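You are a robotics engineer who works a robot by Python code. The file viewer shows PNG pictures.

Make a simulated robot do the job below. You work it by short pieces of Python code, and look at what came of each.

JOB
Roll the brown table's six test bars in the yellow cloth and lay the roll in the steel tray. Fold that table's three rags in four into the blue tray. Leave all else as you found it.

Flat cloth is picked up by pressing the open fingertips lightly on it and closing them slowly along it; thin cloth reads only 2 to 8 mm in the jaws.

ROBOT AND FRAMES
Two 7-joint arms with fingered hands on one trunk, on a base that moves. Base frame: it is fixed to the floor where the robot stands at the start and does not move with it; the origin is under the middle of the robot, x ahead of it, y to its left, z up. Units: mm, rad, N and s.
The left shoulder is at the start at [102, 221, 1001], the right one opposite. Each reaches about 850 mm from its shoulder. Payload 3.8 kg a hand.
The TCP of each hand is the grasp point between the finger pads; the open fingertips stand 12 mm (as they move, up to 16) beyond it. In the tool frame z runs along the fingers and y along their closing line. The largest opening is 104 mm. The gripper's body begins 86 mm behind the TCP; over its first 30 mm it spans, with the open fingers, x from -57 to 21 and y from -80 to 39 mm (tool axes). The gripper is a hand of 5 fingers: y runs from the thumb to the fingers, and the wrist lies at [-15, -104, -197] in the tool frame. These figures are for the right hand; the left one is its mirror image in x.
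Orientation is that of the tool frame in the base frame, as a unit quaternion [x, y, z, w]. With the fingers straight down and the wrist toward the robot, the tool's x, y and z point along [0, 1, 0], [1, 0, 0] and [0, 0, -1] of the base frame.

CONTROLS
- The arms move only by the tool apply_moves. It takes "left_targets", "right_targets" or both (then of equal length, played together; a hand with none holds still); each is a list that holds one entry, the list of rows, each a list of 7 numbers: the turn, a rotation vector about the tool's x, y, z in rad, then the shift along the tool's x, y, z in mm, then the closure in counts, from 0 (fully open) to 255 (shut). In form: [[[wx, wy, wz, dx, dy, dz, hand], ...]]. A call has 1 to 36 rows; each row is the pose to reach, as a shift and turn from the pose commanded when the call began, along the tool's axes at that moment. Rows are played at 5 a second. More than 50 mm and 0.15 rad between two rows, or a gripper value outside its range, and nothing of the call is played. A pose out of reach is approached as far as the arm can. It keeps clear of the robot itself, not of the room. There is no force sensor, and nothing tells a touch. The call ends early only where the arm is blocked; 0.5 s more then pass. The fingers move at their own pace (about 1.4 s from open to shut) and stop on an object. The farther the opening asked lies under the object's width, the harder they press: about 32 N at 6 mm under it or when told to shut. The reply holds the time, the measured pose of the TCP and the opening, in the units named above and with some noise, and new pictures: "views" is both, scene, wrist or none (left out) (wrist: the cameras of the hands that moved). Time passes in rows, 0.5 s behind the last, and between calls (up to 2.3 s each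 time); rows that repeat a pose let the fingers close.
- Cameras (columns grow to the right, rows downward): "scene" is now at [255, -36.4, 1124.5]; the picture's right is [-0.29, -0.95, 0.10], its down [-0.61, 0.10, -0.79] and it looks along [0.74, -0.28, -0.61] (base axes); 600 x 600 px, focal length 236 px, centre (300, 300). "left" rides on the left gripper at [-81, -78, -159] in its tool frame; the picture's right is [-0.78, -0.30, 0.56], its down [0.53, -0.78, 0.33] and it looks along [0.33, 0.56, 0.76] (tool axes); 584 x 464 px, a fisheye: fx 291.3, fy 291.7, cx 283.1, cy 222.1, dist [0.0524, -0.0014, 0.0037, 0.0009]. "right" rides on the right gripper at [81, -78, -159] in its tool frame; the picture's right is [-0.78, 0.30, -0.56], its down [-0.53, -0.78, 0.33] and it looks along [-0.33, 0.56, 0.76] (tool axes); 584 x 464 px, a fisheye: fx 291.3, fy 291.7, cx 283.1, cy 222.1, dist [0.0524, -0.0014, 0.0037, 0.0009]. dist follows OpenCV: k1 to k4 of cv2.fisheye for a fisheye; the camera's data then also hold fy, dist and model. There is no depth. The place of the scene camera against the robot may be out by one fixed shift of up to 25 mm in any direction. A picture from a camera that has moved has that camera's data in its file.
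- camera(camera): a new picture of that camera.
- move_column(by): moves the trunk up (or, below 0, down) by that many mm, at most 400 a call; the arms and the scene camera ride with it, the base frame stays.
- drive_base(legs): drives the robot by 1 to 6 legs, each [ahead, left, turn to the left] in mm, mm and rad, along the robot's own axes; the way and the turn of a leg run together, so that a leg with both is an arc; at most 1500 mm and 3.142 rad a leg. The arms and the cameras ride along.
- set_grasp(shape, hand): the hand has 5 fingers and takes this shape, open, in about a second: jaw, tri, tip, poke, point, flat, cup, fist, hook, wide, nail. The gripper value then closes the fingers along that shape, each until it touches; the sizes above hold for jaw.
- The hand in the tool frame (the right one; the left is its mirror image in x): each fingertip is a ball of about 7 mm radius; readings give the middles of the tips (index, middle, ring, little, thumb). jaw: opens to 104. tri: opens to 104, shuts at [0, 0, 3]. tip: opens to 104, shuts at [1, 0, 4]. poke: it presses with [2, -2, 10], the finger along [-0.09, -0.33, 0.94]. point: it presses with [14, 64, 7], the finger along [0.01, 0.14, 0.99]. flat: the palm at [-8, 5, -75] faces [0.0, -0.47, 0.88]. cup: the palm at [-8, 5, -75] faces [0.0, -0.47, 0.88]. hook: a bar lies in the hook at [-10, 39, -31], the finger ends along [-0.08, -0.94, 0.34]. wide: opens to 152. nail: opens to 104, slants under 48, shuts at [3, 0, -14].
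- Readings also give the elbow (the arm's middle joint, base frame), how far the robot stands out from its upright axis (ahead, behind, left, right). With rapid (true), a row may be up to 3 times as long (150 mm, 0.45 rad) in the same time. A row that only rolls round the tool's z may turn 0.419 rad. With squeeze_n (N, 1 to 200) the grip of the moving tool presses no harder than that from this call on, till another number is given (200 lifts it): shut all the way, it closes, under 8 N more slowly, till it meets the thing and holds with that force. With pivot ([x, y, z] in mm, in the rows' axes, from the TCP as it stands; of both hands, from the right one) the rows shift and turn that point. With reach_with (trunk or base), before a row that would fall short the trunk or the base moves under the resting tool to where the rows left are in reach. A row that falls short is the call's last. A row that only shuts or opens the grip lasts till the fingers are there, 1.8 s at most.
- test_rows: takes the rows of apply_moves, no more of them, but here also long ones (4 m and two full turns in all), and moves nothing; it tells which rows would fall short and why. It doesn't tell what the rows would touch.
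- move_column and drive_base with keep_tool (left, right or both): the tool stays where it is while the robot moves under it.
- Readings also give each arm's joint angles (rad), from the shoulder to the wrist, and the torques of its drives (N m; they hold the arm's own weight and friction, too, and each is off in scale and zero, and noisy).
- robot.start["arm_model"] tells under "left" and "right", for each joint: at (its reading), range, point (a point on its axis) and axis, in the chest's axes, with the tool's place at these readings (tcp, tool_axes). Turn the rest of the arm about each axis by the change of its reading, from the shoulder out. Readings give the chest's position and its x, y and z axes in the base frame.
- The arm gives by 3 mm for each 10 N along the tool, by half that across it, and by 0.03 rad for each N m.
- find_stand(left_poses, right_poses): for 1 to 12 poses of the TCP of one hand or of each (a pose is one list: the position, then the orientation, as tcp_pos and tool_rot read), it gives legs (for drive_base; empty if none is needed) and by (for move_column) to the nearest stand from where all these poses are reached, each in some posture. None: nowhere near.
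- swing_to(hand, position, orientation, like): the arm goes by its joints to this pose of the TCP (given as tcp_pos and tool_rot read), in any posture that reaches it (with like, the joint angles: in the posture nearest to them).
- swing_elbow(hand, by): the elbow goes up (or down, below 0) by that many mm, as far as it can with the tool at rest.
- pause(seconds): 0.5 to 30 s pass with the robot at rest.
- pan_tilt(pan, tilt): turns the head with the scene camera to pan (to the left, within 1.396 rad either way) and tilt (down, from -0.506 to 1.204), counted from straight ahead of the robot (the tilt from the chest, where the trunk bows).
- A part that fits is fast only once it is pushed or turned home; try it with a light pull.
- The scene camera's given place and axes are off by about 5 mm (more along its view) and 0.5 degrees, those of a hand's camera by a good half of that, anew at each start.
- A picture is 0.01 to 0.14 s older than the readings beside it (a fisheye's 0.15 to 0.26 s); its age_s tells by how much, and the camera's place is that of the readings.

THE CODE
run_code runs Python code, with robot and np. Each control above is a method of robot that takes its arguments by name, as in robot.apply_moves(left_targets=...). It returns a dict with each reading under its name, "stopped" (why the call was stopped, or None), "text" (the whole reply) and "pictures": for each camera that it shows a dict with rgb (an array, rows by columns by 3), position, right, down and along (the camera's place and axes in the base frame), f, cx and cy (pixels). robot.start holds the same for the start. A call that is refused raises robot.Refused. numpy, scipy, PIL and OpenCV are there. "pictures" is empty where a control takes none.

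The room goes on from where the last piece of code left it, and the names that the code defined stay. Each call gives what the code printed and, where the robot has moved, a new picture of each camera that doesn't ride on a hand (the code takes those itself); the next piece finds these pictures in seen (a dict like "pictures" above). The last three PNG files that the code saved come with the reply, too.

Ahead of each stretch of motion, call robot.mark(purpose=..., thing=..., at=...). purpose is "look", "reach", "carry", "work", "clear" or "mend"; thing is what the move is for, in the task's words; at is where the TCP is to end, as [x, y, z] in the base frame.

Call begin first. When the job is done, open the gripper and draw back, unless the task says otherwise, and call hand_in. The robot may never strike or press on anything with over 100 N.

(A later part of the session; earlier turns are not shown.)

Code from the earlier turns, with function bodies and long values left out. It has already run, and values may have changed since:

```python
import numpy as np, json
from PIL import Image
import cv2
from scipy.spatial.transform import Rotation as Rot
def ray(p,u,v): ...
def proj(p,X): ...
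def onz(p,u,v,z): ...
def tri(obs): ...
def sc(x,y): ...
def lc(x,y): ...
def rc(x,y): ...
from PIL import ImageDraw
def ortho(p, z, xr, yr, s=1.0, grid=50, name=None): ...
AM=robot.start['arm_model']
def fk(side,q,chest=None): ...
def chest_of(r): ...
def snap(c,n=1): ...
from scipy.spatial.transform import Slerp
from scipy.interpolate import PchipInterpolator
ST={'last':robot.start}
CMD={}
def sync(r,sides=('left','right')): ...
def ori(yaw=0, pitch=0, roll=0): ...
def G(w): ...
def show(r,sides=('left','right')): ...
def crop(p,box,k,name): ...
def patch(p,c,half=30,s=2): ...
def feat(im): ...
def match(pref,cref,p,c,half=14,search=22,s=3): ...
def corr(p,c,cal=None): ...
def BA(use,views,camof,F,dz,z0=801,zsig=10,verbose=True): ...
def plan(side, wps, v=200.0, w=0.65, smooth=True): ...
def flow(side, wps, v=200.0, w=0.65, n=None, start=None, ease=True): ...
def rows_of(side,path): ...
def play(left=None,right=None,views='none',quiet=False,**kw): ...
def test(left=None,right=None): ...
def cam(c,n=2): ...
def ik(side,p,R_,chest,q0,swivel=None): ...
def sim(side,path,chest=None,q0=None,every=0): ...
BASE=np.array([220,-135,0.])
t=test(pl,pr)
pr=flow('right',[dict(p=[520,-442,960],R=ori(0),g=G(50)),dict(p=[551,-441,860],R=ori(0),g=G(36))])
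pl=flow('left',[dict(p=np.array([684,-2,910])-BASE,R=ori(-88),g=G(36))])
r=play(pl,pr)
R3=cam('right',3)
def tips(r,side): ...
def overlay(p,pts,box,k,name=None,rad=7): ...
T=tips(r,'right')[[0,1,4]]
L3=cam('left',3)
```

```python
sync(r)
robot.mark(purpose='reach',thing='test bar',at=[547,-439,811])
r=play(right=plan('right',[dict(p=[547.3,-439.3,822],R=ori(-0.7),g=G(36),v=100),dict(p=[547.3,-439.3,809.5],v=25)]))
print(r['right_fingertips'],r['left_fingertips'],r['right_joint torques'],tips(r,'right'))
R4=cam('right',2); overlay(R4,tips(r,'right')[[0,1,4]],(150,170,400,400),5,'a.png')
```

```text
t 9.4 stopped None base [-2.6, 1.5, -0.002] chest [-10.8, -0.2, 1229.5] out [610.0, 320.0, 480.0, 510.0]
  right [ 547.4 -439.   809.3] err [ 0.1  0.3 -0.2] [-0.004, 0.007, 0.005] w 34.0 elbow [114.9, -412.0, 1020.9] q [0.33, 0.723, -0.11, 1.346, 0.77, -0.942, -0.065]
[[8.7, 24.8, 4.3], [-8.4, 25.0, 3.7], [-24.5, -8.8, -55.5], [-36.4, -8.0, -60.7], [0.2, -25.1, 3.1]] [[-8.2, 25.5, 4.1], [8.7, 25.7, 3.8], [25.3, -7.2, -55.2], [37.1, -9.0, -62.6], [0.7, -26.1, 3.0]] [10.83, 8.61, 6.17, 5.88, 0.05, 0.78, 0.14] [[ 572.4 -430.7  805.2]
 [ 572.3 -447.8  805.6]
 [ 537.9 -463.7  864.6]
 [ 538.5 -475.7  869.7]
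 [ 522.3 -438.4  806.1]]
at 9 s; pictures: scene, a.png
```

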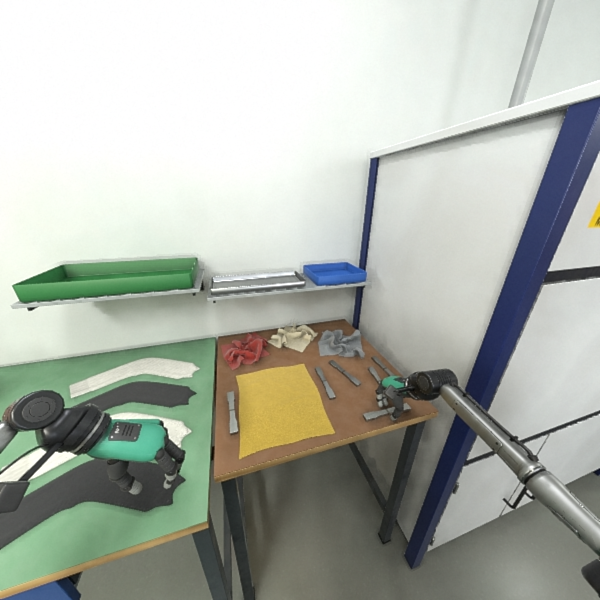

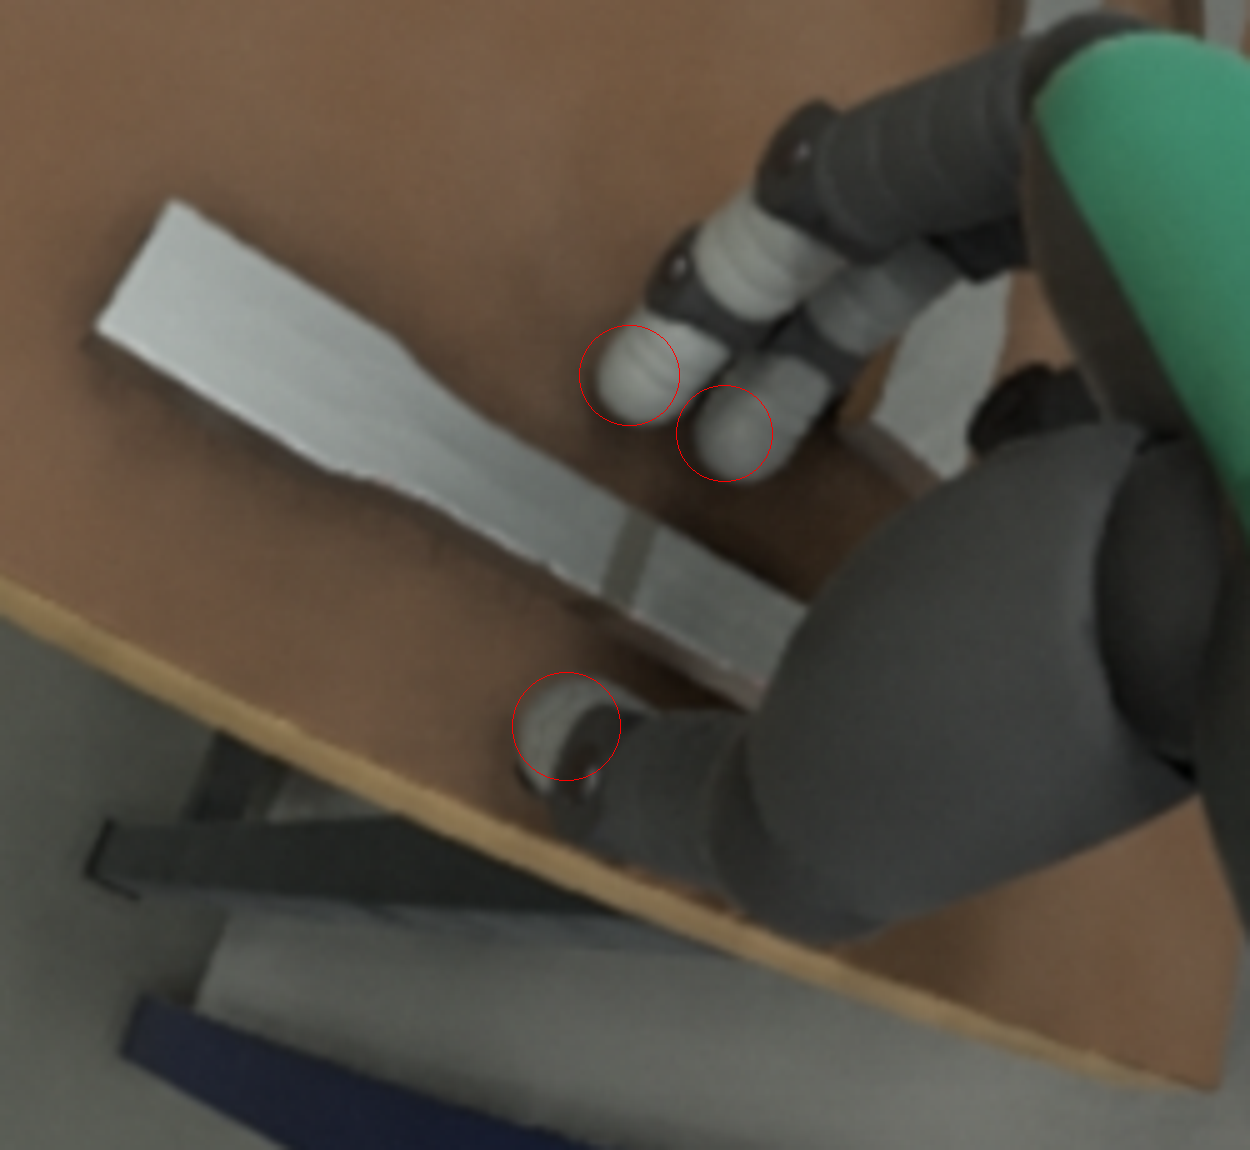

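```python
def fromcrop(box,k,x,y): return (x/k+box[0]-0.5,y/k+box[1]-0.5)
bx=(150,170,400,400)
a=[fromcrop(bx,5,174,198),fromcrop(bx,5,95,326),fromcrop(bx,5,630,562)]
b=[proj(R3,[558.6,-364.4,806]),proj(R3,[538,-364.4,806]),proj(R3,[547.3,-439.9,806])]
for u,v in zip(a,b): print(tri([(R4,*u),(R3,*v)]))
for z in(800,803,806,808):
    X=[onz(R4,*u,z) for u in a]; print(z,X,np.linalg.norm((X[0]+X[1])/2-X[2]),np.linalg.norm(X[0]-X[1]))
for z in(800,803,806,808):
    X=[onz(R3,*u,z) for u in b]; print(z,X,np.linalg.norm((X[0]+X[1])/2-X[2]))
print(R4['position'],R3['position'])
```

```text
(array([ 559.8, -364.4,  803.1]), [0.1, 0.1])
(array([ 537.6, -364. ,  807.4]), [0.4, 0.4])
(array([ 548.2, -441. ,  803.2]), [0.0, 0.0])
800 [array([ 561.4, -364.5,  800. ]), array([ 540.7, -364. ,  800. ]), array([ 549.7, -442.6,  800. ])] 78.42287379798248 20.709232620969104
803 [array([ 559.8, -364.3,  803. ]), array([ 539.5, -363.9,  803. ]), array([ 548.3, -441.1,  803. ])] 77.03187123484801 20.341908723473026
806 [array([ 558.2, -364.2,  806. ]), array([ 538.3, -363.7,  806. ]), array([ 546.9, -439.6,  806. ])] 75.64086867171356 19.97458482597706
808 [array([ 557.2, -364.1,  808. ]), array([ 537.4, -363.7,  808. ]), array([ 546. , -438.6,  808. ])] 74.71353362962385 19.729702227646268
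800 [array([ 561. , -364.6,  800. ]), array([ 539.8, -364.6,  800. ]), array([ 549.3, -442.2,  800. ])] 77.60004998281796
803 [array([ 559.8, -364.5,  803. ]), array([ 538.9, -364.5,  803. ]), array([ 548.3, -441. ,  803. ])] 76.54821689672862
806 [array([ 558.6, -364.4,  806. ]), array([ 538. , -364.4,  806. ]), array([ 547.3, -439.9,  806. ])] 75.49638381063927
808 [array([ 557.8, -364.4,  808. ]), array([ 537.4, -364.4,  808. ]), array([ 546.6, -439.2,  808. ])] 74.79516175324639
[ 472.1 -357.4  969.1] [ 474.8 -358.8 1021.3]
at 9 s; pictures: none, as the robot has not moved
```

```python
r=play(right=plan('right',[dict(p=[547.3,-439.3,806.5],v=10)]))
print(r['right_fingertips'],r['right_joint torques'],tips(r,'right')[[0,1,4]])
```

```text
t 10.2 stopped None base [-2.6, 1.5, -0.002] chest [-10.9, -0.1, 1229.5] out [610.0, 320.0, 480.0, 510.0]
  right [ 547.9 -439.2  806.5] err [0.6 0.1 0. ] [-0.007, 0.004, 0.003] w 34.0 elbow [115.9, -410.9, 1020.1] q [0.332, 0.719, -0.113, 1.335, 0.77, -0.935, -0.068]
[[8.7, 24.8, 4.3], [-8.4, 25.0, 3.7], [-24.5, -8.8, -55.5], [-36.4, -8.0, -60.7], [0.2, -25.1, 3.1]] [11.24, 8.29, 5.58, 5.26, 0.04, 0.6, 0.08] [[ 572.9 -430.9  802.4]
 [ 572.8 -448.   802.9]
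 [ 522.8 -438.6  803.2]]
at 10 s; pictures: scene
```

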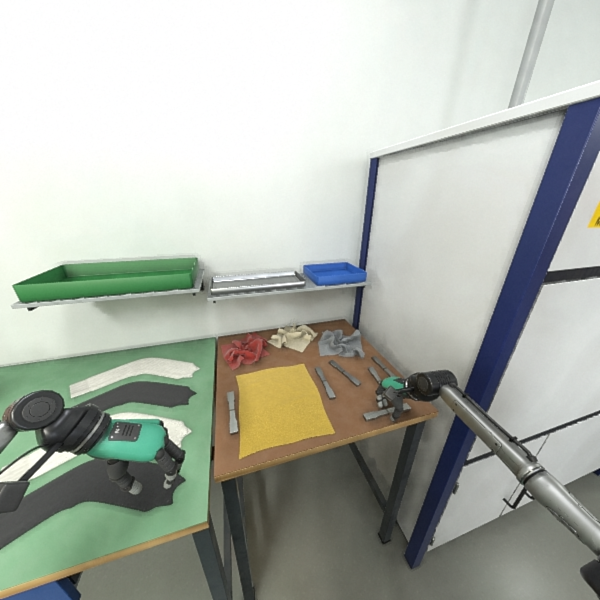

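```python
r=play(right=plan('right',[dict(p=[547.3,-439.3,805],g=G(22),n=2)]))
print(r['right_fingertips'],r['right_joint torques'],tips(r,'right')[[0,1,4]])
```

```text
t 11.5 stopped None base [-2.6, 1.5, -0.002] chest [-11.0, 0.1, 1229.5] out [610.0, 320.0, 480.0, 510.0]
  right [ 548.4 -438.9  806.1] err [1.1 0.4 1.1] [-0.007, 0.004, 0.003] w 20.3 elbow [115.9, -409.9, 1019.9] q [0.333, 0.717, -0.113, 1.332, 0.77, -0.934, -0.07]
[[8.8, 17.4, 4.0], [-9.2, 17.0, 4.4], [-24.4, -7.2, -55.2], [-35.9, -8.1, -62.4], [0.4, -17.6, 4.0]] [10.15, 9.01, 5.1, 4.62, 0.02, 0.21, 0.09] [[ 566.  -430.4  802.3]
 [ 565.3 -448.3  801.8]
 [ 530.8 -438.2  802. ]]
at 11 s; pictures: scene
```

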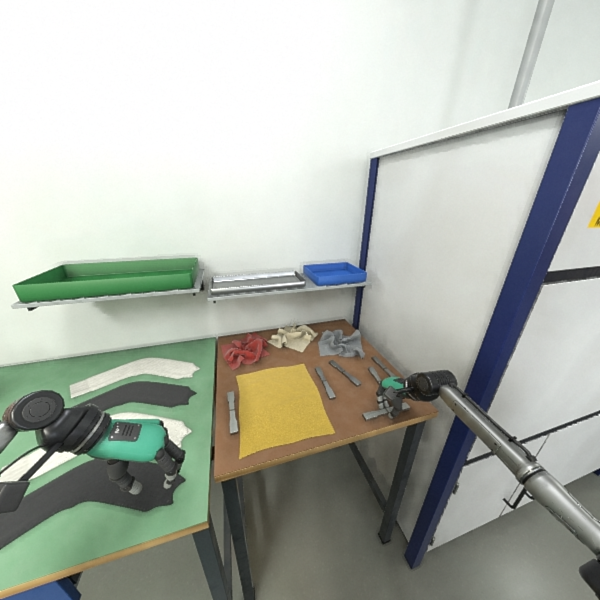

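```python
r=play(right=plan('right',[dict(p=[547.3,-439.3,806.5],g=255,n=1,hold=2)]),squeeze_n=14)
print(r['right_fingertips'],r['right_joint torques'])
robot.mark(purpose='carry',thing='test bar',at=[500,-200,900])
r=play(right=plan('right',[dict(p=[547.3,-439.3,822],v=40),dict(p=[545,-430,860],v=120)]))
print(r['right_fingertips'],r['right_joint torques'])
R5=cam('right',2); overlay(R5,tips(r,'right')[[0,1,4]],(150,170,400,400),5,'a.png')
```

```text
t 12.6 stopped None base [-2.6, 1.5, -0.002] chest [-10.8, -0.3, 1229.4] out [600.0, 320.0, 480.0, 510.0]
  right [ 547.4 -439.5  806.2] err [ 0.1 -0.2 -0.3] [-0.004, 0.007, 0.003] w 8.4 elbow [115.1, -411.1, 1020.0] q [0.33, 0.719, -0.112, 1.335, 0.77, -0.935, -0.068]
[[9.1, 10.6, 4.0], [-9.5, 11.2, 3.4], [-24.6, -7.7, -57.6], [-36.5, -7.6, -65.5], [-0.4, -13.3, 2.4]] [10.96, 8.7, 6.21, 5.65, 0.04, 0.78, 0.12]
t 13.8 stopped None base [-2.6, 1.5, -0.002] chest [-10.8, 0.0, 1229.5] out [600.0, 320.0, 480.0, 500.0]
  right [ 544.8 -429.8  860.4] err [-0.2  0.2  0.4] [0.003, 0.006, 0.005] w 7.0 elbow [113.0, -423.1, 1031.0] q [0.33, 0.771, -0.082, 1.484, 0.77, -1.072, 0.017]
[[7.8, 10.9, 4.1], [-9.5, 11.2, 3.4], [-25.6, -3.9, -64.9], [-37.3, -5.9, -70.6], [-0.4, -13.3, 2.4]] [11.95, 9.37, 6.73, 5.29, 0.1, 0.67, 0.09]
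at 14 s; pictures: scene, a.png
```

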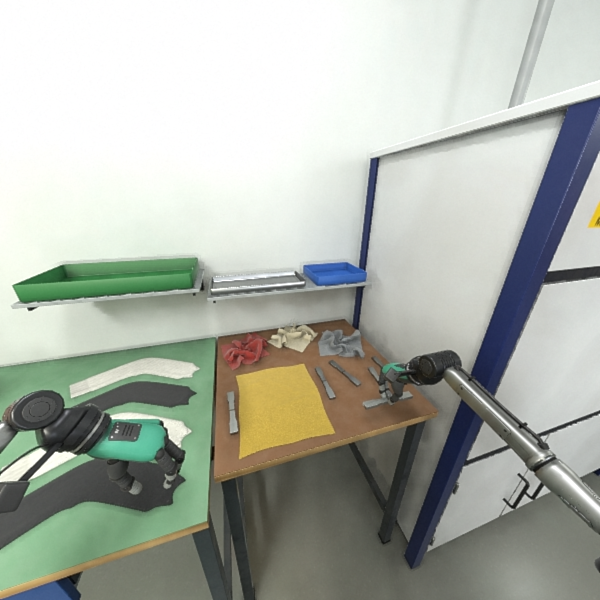

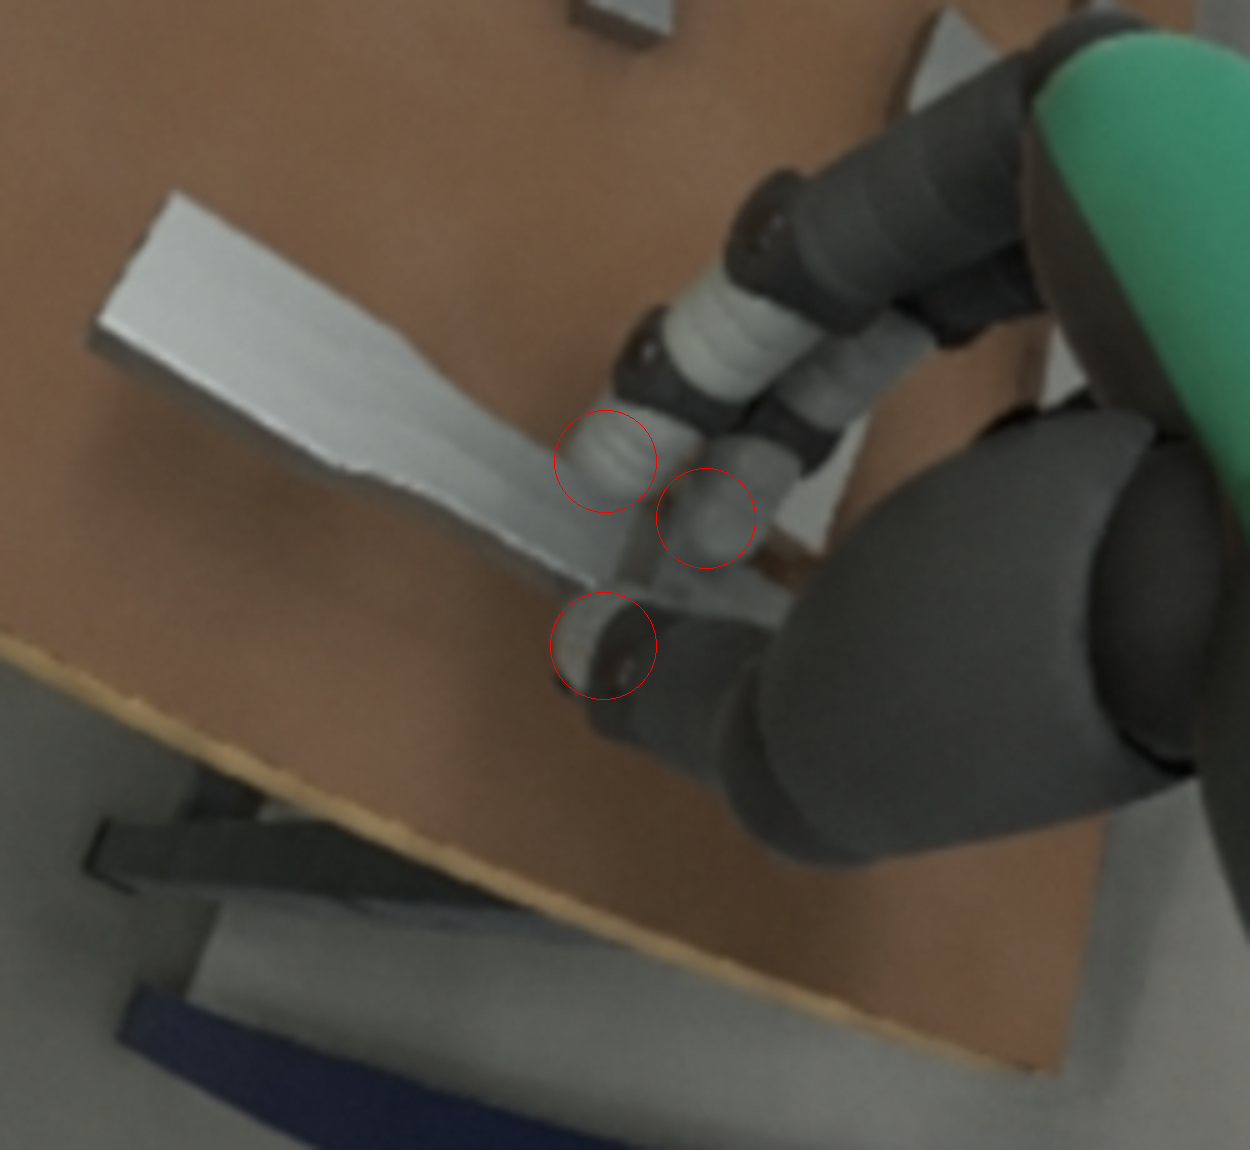

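```python
robot.mark(purpose='carry',thing='test bar',at=[707,-260,870])
pr=flow('right',[dict(p=np.array([707,-260,870])-BASE,R=ori(0))])
test(right=pr); sim('right',pr)
r=play(right=pr)
r=robot.drive_base(legs=[[222,-136,0.002]]); ST['last']=r; sync(r); show(r)
r=robot.pan_tilt(pan=-0.15,tilt=0.8); ST['last']=r; sync(r); show(r)
S6=cam('scene',3);L6=cam('left',3);R6=cam('right',3)
print(S6['position'],S6['along'])
crop(L6,(0,0,584,464),2,'a.png');crop(R6,(0,0,584,464),2,'b.png')
A=np.hstack([np.array(ortho(S6,803,(480,1120),(-640,60),1.1)),np.array(ortho(R6,803,(480,1120),(-640,60),1.1))])
Image.fromarray(A).save('c.png')
```

```text
right every row is in reach
right fingertips at the last pose, as now bent (base frame): [[499.0, -117.0, 867.0], [499.0, -134.0, 867.0], [484.0, -150.0, 936.0], [482.0, -162.0, 941.0], [475.0, -125.0, 868.0]]
right end elbow [ 125.  -319.4  967.8] wrist [ 382.5 -140.  1067.3] q [0.33, 0.39, -0.51, 1.96, 0.13, -1.43, 0.61] worst 0.0 min-y elbow [ 106.  -417.4 1023.1]
t 16.2 stopped None base [-2.6, 1.5, -0.002] chest [-10.7, -0.3, 1229.5] out [540.0, 320.0, 480.0, 390.0]
  right [ 488.7 -124.9  870.5] err [1.7 0.1 0.5] [0.0, 0.006, 0.003] w 7.0 elbow [125.0, -316.9, 966.9] q [0.328, 0.384, -0.504, 1.953, 0.127, -1.429, 0.6]
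t 18.7 stopped None base [221.3, -131.0, -0.004] chest [209.8, -134.4, 1229.2] out [540.0, 380.0, 480.0, 390.0]
  left [685.6  -3.1 911.9] err [0. 0. 0.] [0.0, 0.0, 0.0] w 35.5 elbow [413.9, 265.2, 1062.2] q [0.749, 0.724, -0.714, 1.663, 1.48, -1.372, -0.948]
  right [ 708.8 -260.   871.9] err [0. 0. 0.] [0.0, 0.0, 0.0] w 7.0 elbow [346.2, -453.0, 967.0] q [0.326, 0.386, -0.503, 1.957, 0.127, -1.431, 0.6]
t 20.0 stopped None base [221.2, -130.9, -0.004] chest [210.6, -135.0, 1229.4] out [540.0, 380.0, 480.0, 390.0]
  left [686.3  -3.7 911.4] err [0. 0. 0.] [0.0, 0.0, 0.0] w 35.5 elbow [413.9, 265.2, 1062.2] q [0.749, 0.724, -0.714, 1.663, 1.48, -1.372, -0.948]
  right [ 709.3 -261.   871.2] err [0. 0. 0.] [0.0, 0.0, 0.0] w 7.0 elbow [346.2, -453.0, 967.0] q [0.325, 0.386, -0.503, 1.957, 0.127, -1.431, 0.602]
[ 343.8 -153.7 1326.3] [ 0.6 -0.1 -0.8]
at 20 s; pictures: scene, a.png, b.png, c.png
```

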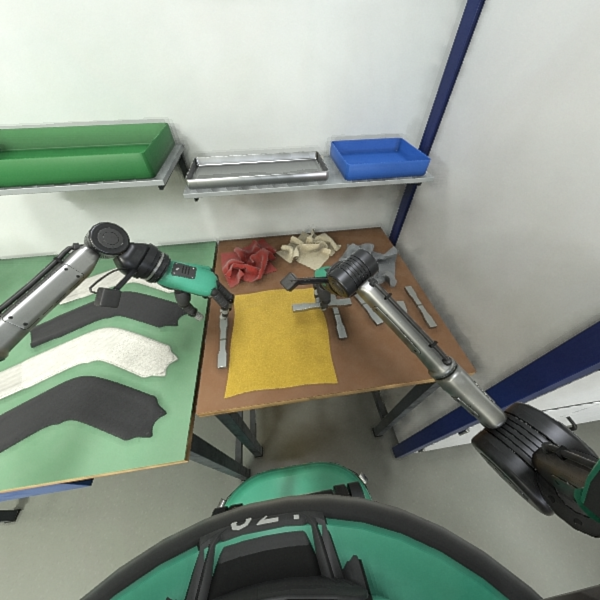

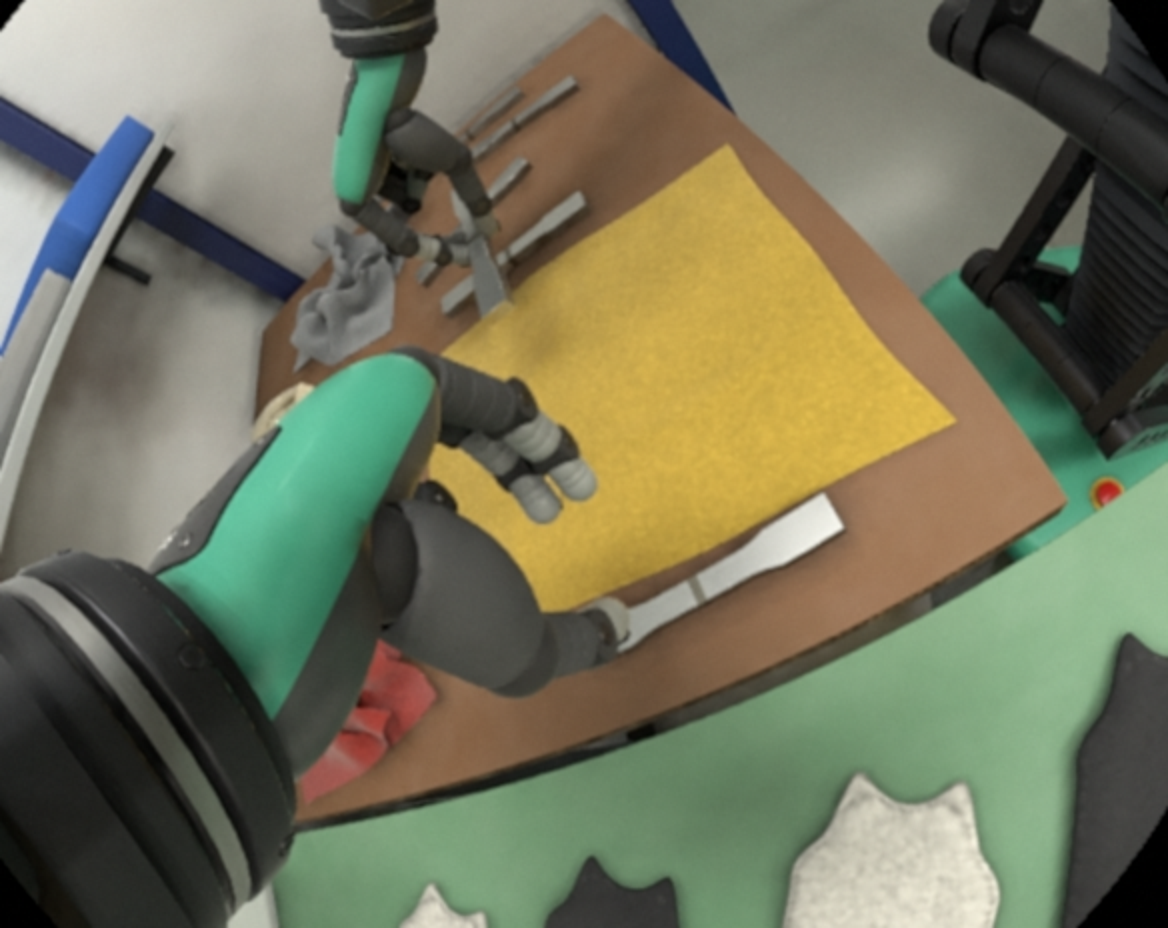

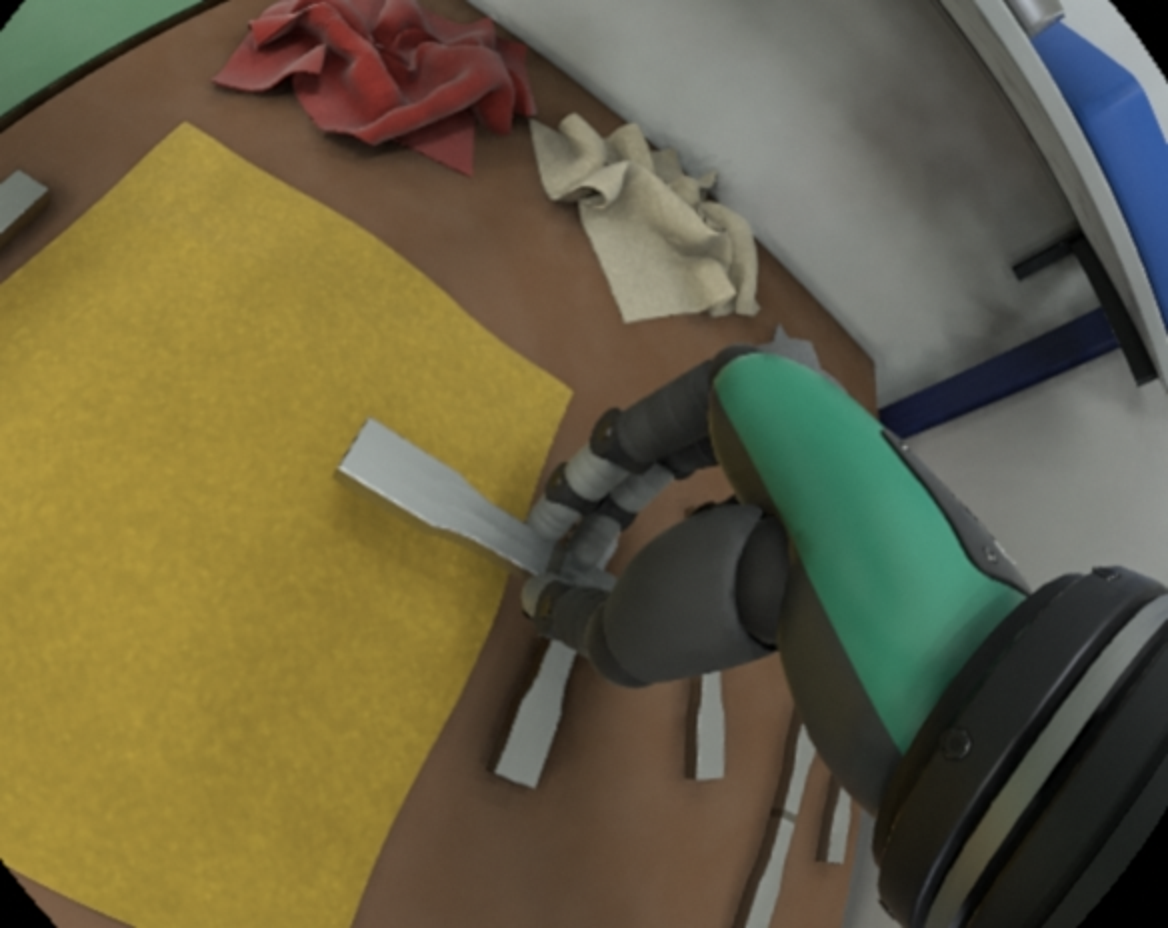

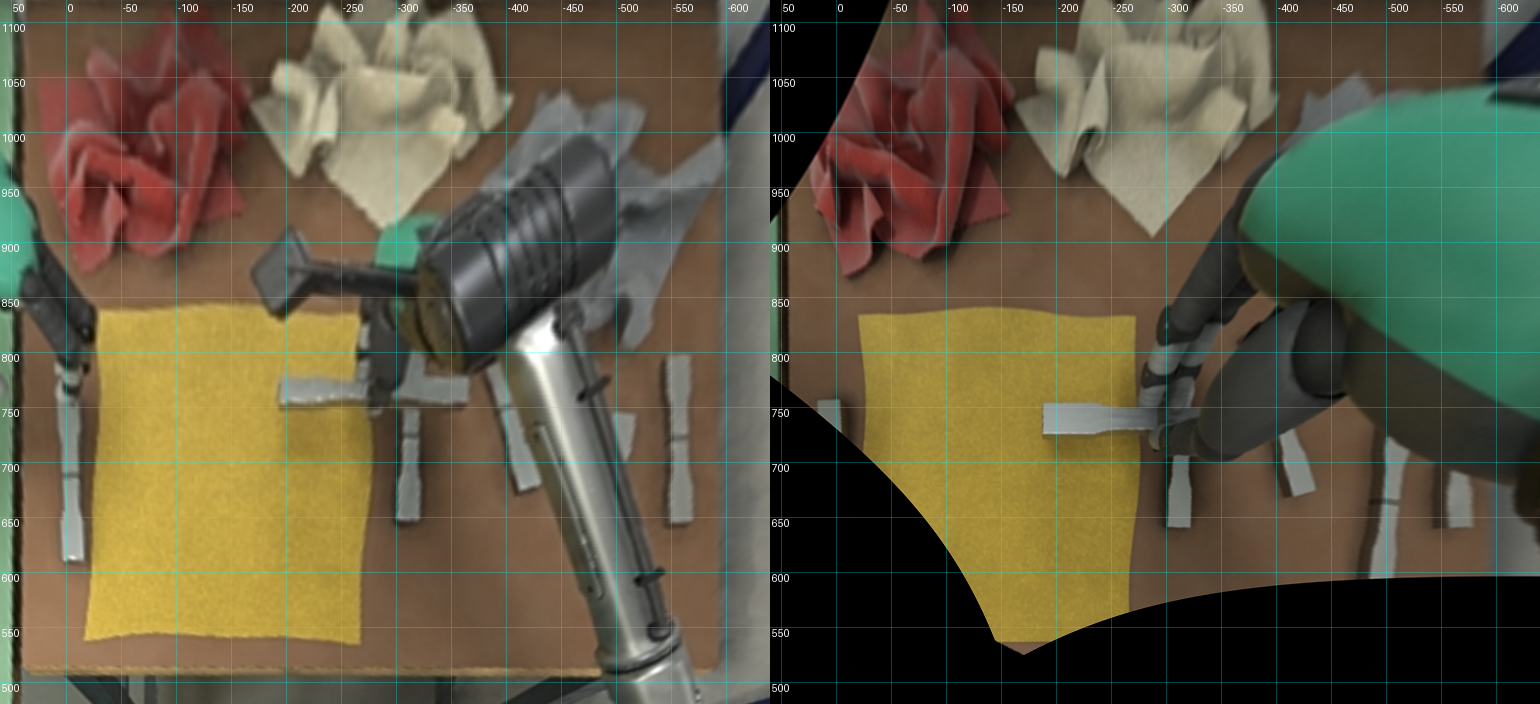

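```python
from scipy.optimize import minimize
from scipy.ndimage import map_coordinates
def bar_outline():
    P=[];N=[];W=[]
    for sg in(1,-1):
        for t in np.linspace(-8,8,7): P.append((sg*75,t));N.append((sg,0));W.append(2)
        for t in np.linspace(-5,5,4): P.append((sg*2.4,t));N.append((-sg,0));W.append(2)
        for s2 in(1,-1):
            for s in np.linspace(46,72,6): P.append((sg*s,s2*10));N.append((0,s2));W.append(1)
            for s in np.linspace(6,27,5): P.append((sg*s,s2*7));N.append((0,s2));W.append(1)
    return np.array(P,float),np.array(N,float),np.array(W,float)
BP,BN,BW=bar_outline()
def barpts(x,P):
    c,s=np.cos(np.radians(x[3])),np.sin(np.radians(x[3]))
    return np.c_[x[0]+c*P[:,0]-s*P[:,1],x[1]+s*P[:,0]+c*P[:,1],np.full(len(P),x[2])]
def fitbar(p,x0,fixz=False,rng=8):
    B0=p['rgb'][...,2].astype(float); cpos=p['position']; x0=np.array(x0,float)
    def full(u):
        # u: x,y on the plane z0, dz along the ray, yaw
        z=x0[2]+(0 if fixz else u[2]); k=(z-cpos[2])/(x0[2]-cpos[2])
        return np.array([cpos[0]+(u[0]-cpos[0])*k,cpos[1]+(u[1]-cpos[1])*k,z,u[3]])
    def score(u,B,d):
        x=full(u); a=proj(p,barpts(x,BP-d*BN)); b=proj(p,barpts(x,BP+d*BN))
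        g=map_coordinates(B,[a[:,1],a[:,0]],order=1,mode='nearest')-map_coordinates(B,[b[:,1],b[:,0]],order=1,mode='nearest')
        return -(BW*np.tanh(np.clip(g,-3,None)/50)).sum()
    Bs=cv2.GaussianBlur(B0,(0,0),1.0)
    c=[(score([x0[0]+i,x0[1]+j,0,x0[3]],Bs,1.8),i,j) for i in np.arange(-rng,rng+.1,1.5) for j in np.arange(-rng,rng+.1,1.5)]
    _,i,j=min(c); u=np.array([x0[0]+i,x0[1]+j,0,x0[3]])
    for B,d in((Bs,1.5),(B0,0.8)):
        s=minimize(score,u,args=(B,d),method='Nelder-Mead',options=dict(initial_simplex=u+np.vstack([np.zeros(4),np.diag([1,1,3,1.])]),xatol=.02,fatol=.01,maxiter=600)); u=s.x
    return full(u),-s.fun
def barview(p,x,name=None,half=90,s=5):
    I=ortho(p,x[2],(x[0]-half,x[0]+half),(x[1]-half,x[1]+half),s,20); d=ImageDraw.Draw(I)
    for X in barpts(x,BP):
        u=(x[1]+half-X[1])*s+.5; v=(x[0]+half-X[0])*s+.5; d.ellipse([u-1.5,v-1.5,u+1.5,v+1.5],fill=(255,0,0))
    if name: I.save(name)
    return I
for nm,p,x0 in(('b6 R3',R3,(547,-440,806,90)),('b6 R4',R4,(547,-440,806,90)),('b1 L6',L6,(684,-2,808,2.3)),('b2 L6',L6,(720,-310,808,-2)),('b4 R6',R6,(666,-493,808,-7)),('b2 R3',R3,(720,-310,806,-2))):
    print(nm,*fitbar(p,x0))
x1,_=fitbar(L6,(684,-2,808,2.3)); barview(L6,x1,'a.png')
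xh,_=fitbar(R6,(708,-261,868,90)); print('held',xh,xh[:3]-CMD['right'][0]); barview(R6,xh,'b.png')
```

```text
b6 R3 [ 546.8 -439.2  808.1   89.4] 48.669182714307496
b6 R4 [ 546.8 -438.9  806.7   89.5] 45.59574121036039
b1 L6 [684.   -0.8 806.5   1.6] 54.1854726679275
b2 L6 [ 717.9 -306.4  804.8   -1.7] 28.95946981637563
b4 R6 [ 662.5 -486.9  814.8   -6.7] 27.557717778422877
b2 R3 [ 713.1 -308.1  808.8   -1.6] 49.98923601917581
held [ 708.  -260.5  871.9   90. ] [-1.3  0.5  0.7]
at 20 s; pictures: a.png, b.png
```

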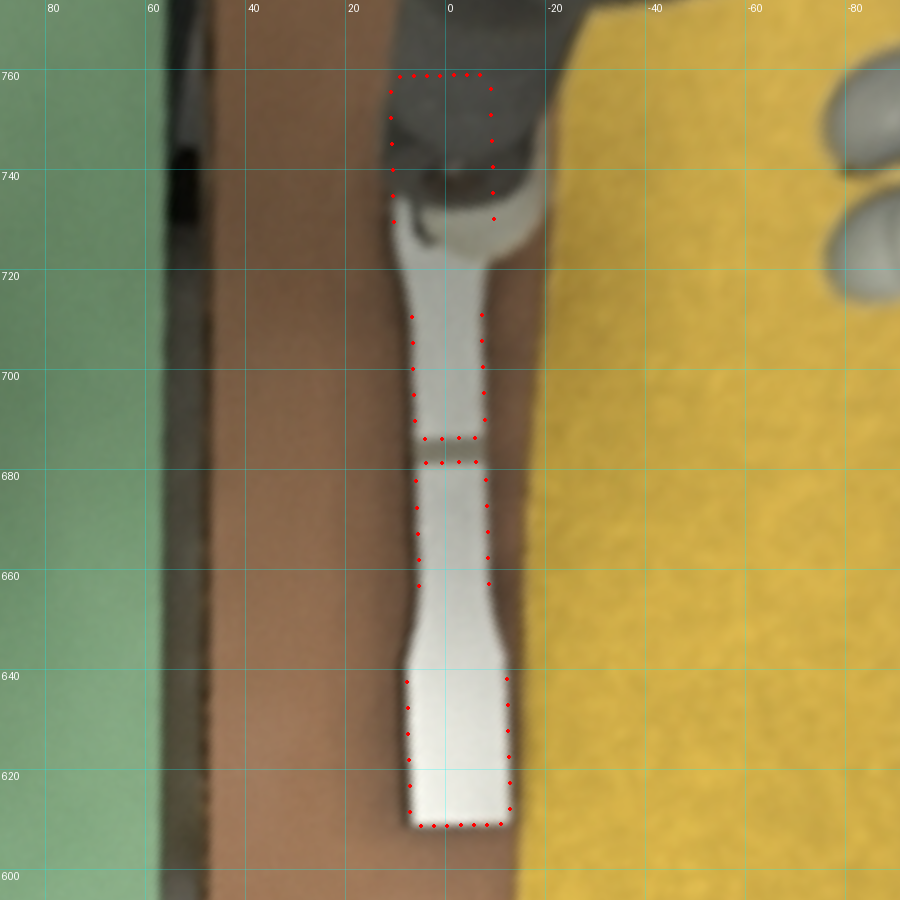

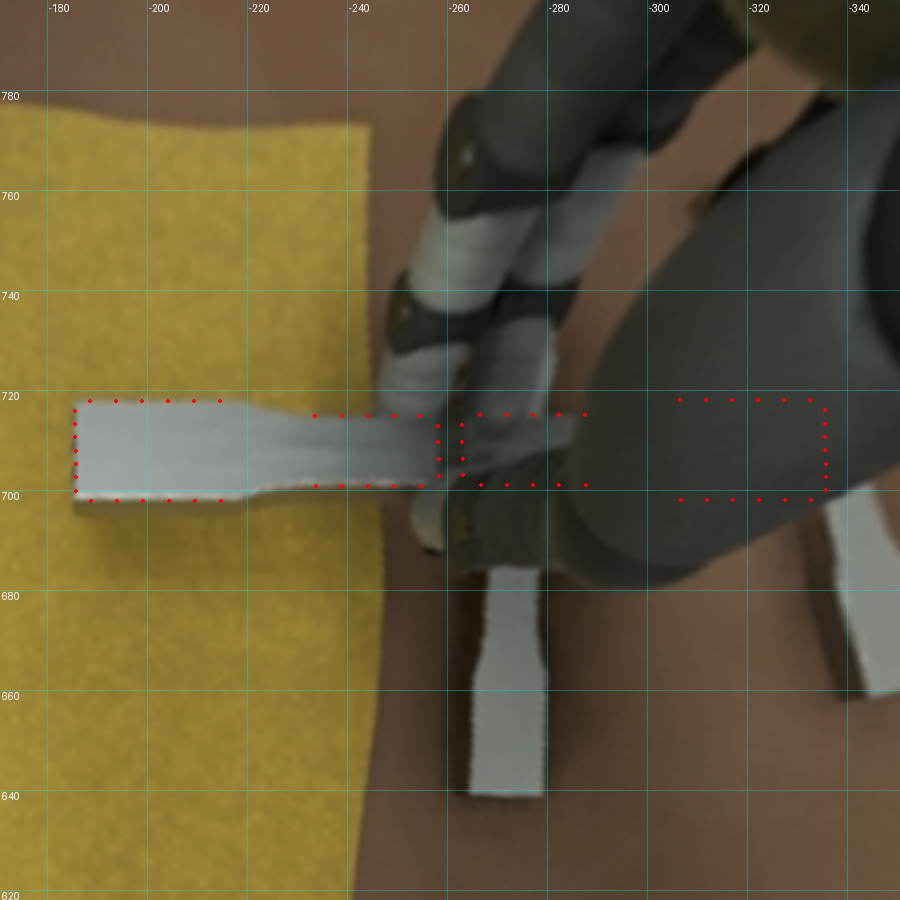

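```python
def force(r,rb,side):
    q=r[side+'_joint angles']; t,T,pts,axs=fk(side,q,chest_of(r))
    jz=np.cross(axs,t-pts)[:,2]/1000
    dt=np.array(r[side+'_joint torques'])-np.array(rb[side+'_joint torques'])
    w=1/np.array([.6,.6,.5,.5,.08,.09,.04])**2
    return -float((w*jz*dt).sum()/(w*jz*jz).sum()), float(1/np.sqrt((w*jz*jz).sum()))
def touch(sides,step=1.5,maxn=5,thr=2.5,rb=None):
    # go on down in small steps till each hand feels the top
    if isinstance(sides,str): sides=[sides]
    todo=list(sides); res={}
    for n in range(maxn+1):
        r=ST['last']
        for sd in list(todo):
            f,sg=force(r,rb,sd); e=r[sd+'_tcp_pos'][2]-CMD[sd][0][2]-ST.get('e0'+sd,0)
            ff=(f/sg**2+(e/0.3)/1.3**2)/(1/sg**2+1/1.3**2)
            print('  ',sd,'z',round(CMD[sd][0][2],1),'F',round(f,1),'+-',round(sg,1),'give',round(e,1),'->',round(ff,1))
            if ff>thr: todo.remove(sd); res[sd]=CMD[sd][0][2]+0.3*ff
        if not todo or n==maxn: break
        play(**{sd:plan(sd,[dict(p=CMD[sd][0]-[0,0,step],n=1)]) for sd in todo},quiet=True)
    return res
def base0(r,sides):
    for sd in sides: ST['e0'+sd]=r[sd+'_tcp_pos'][2]-CMD[sd][0][2]
    return r
robot.mark(purpose='reach',thing='test bar',at=[684,1,807])
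r=play(left=plan('left',[dict(p=[684,1,830],R=ori(-88.4),g=G(27),v=120),dict(p=[684,1,820],v=50)]))
L7=cam('left',2); x1,sc_=fitbar(L7,(684,-1,806.5,1.6)); print(x1,sc_, r['left_fingertips'])
rb=base0(r,['left'])
overlay(L7,tips(r,'left')[[0,1,4]],(200,170,450,400),5,'a.png')
```

```text
t 21.3 stopped None base [221.2, -130.9, -0.004] chest [210.7, -135.0, 1229.4] out [540.0, 380.0, 470.0, 390.0]
  left [684.    0.8 819.9] err [ 0.  -0.2 -0.1] [-0.002, -0.002, -0.0] w 24.5 elbow [400.8, 251.0, 1037.0] q [0.646, 0.67, -0.759, 1.51, 1.426, -1.25, -1.112]
[684.   -1.5 804.2   1.6] 44.86288556627207 [[-7.4, 20.0, 3.9], [8.6, 19.9, 4.0], [25.3, -7.2, -55.2], [37.1, -9.0, -62.6], [-0.1, -20.7, 3.6]]
at 21 s; pictures: scene, a.png
```

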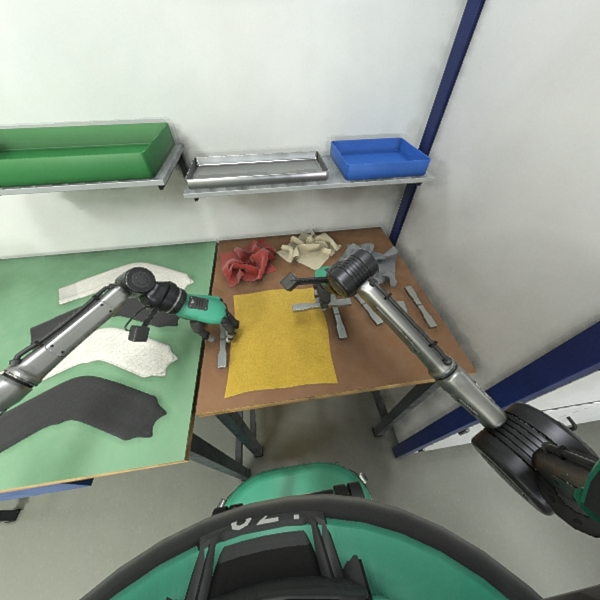

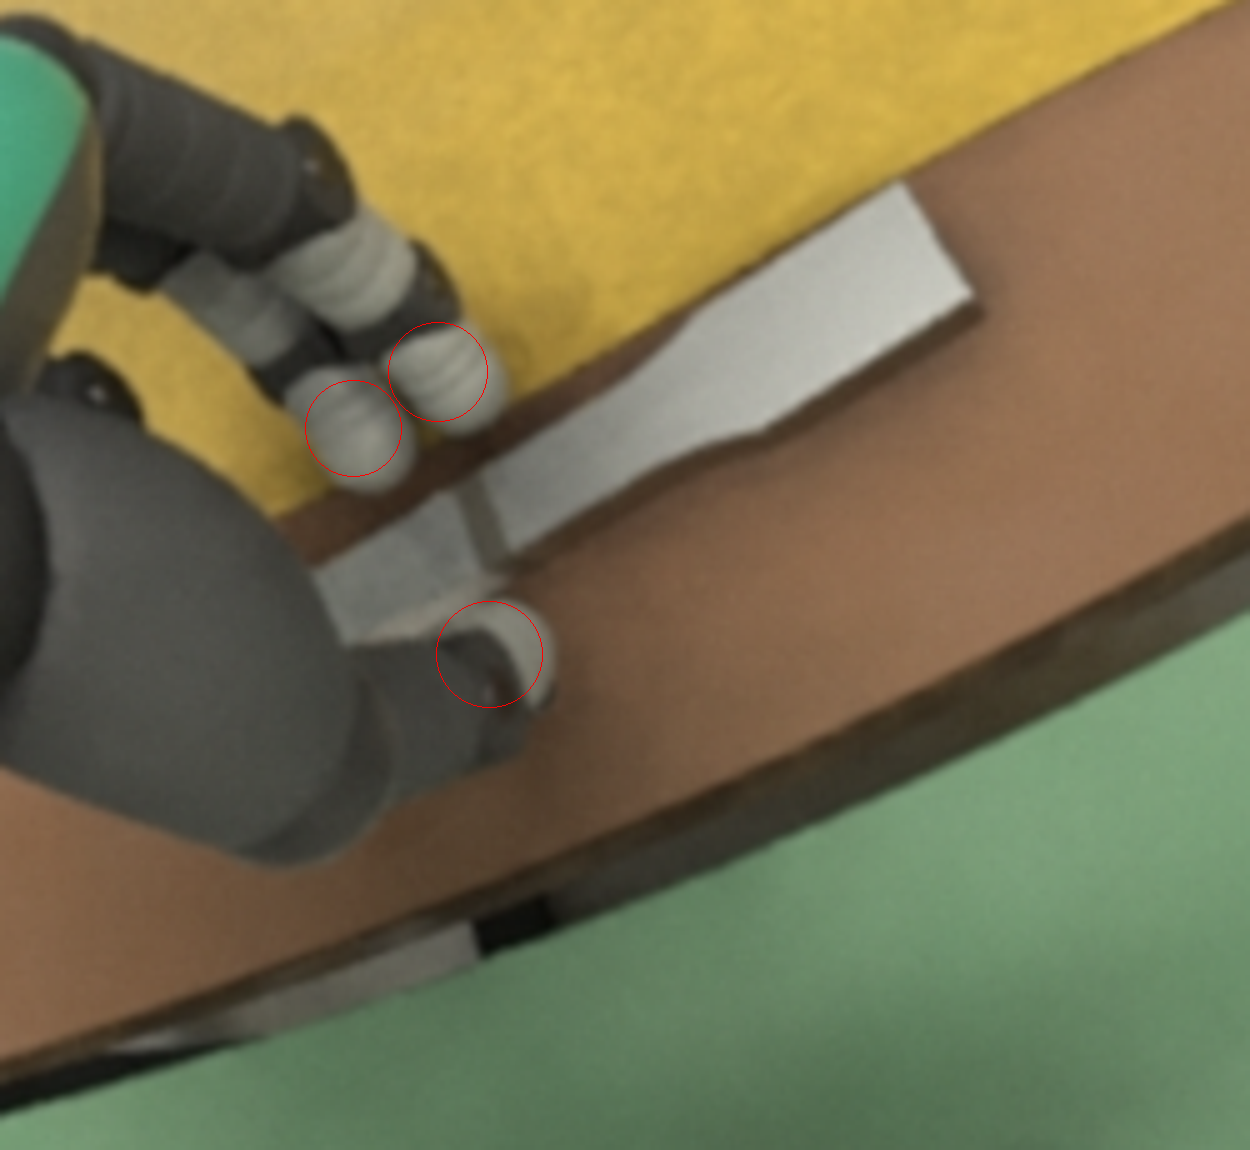

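```python
r=play(left=plan('left',[dict(p=[684,0.5,807],v=30)]))
res=touch('left',rb=rb); print(res,ST['last']['left_fingertips'])
L8=cam('left',2); print(fitbar(L8,x1))
overlay(L8,tips(ST['last'],'left')[[0,1,4]],(200,170,450,400),5,'a.png')
```

```text
t 22.4 stopped None base [221.2, -130.9, -0.004] chest [209.8, -135.2, 1229.6] out [540.0, 380.0, 460.0, 390.0]
  left [684.5   0.6 810.8] err [0.5 0.1 3.8] [0.002, 0.002, -0.002] w 25.3 elbow [401.0, 247.9, 1033.9] q [0.641, 0.658, -0.764, 1.485, 1.417, -1.236, -1.129]
   left z 807.0 F 7.1 +- 0.6 give 3.9 -> 8.1
{'left': np.float64(809.4273686117006)} [[-7.4, 20.0, 3.9], [8.6, 19.9, 4.0], [25.3, -7.2, -55.2], [37.1, -9.0, -62.6], [-0.5, -22.4, 2.8]]
(array([684.8,  -0.8, 805.9,   1.7]), np.float64(44.18170728829516))
at 22 s; pictures: scene, a.png
```

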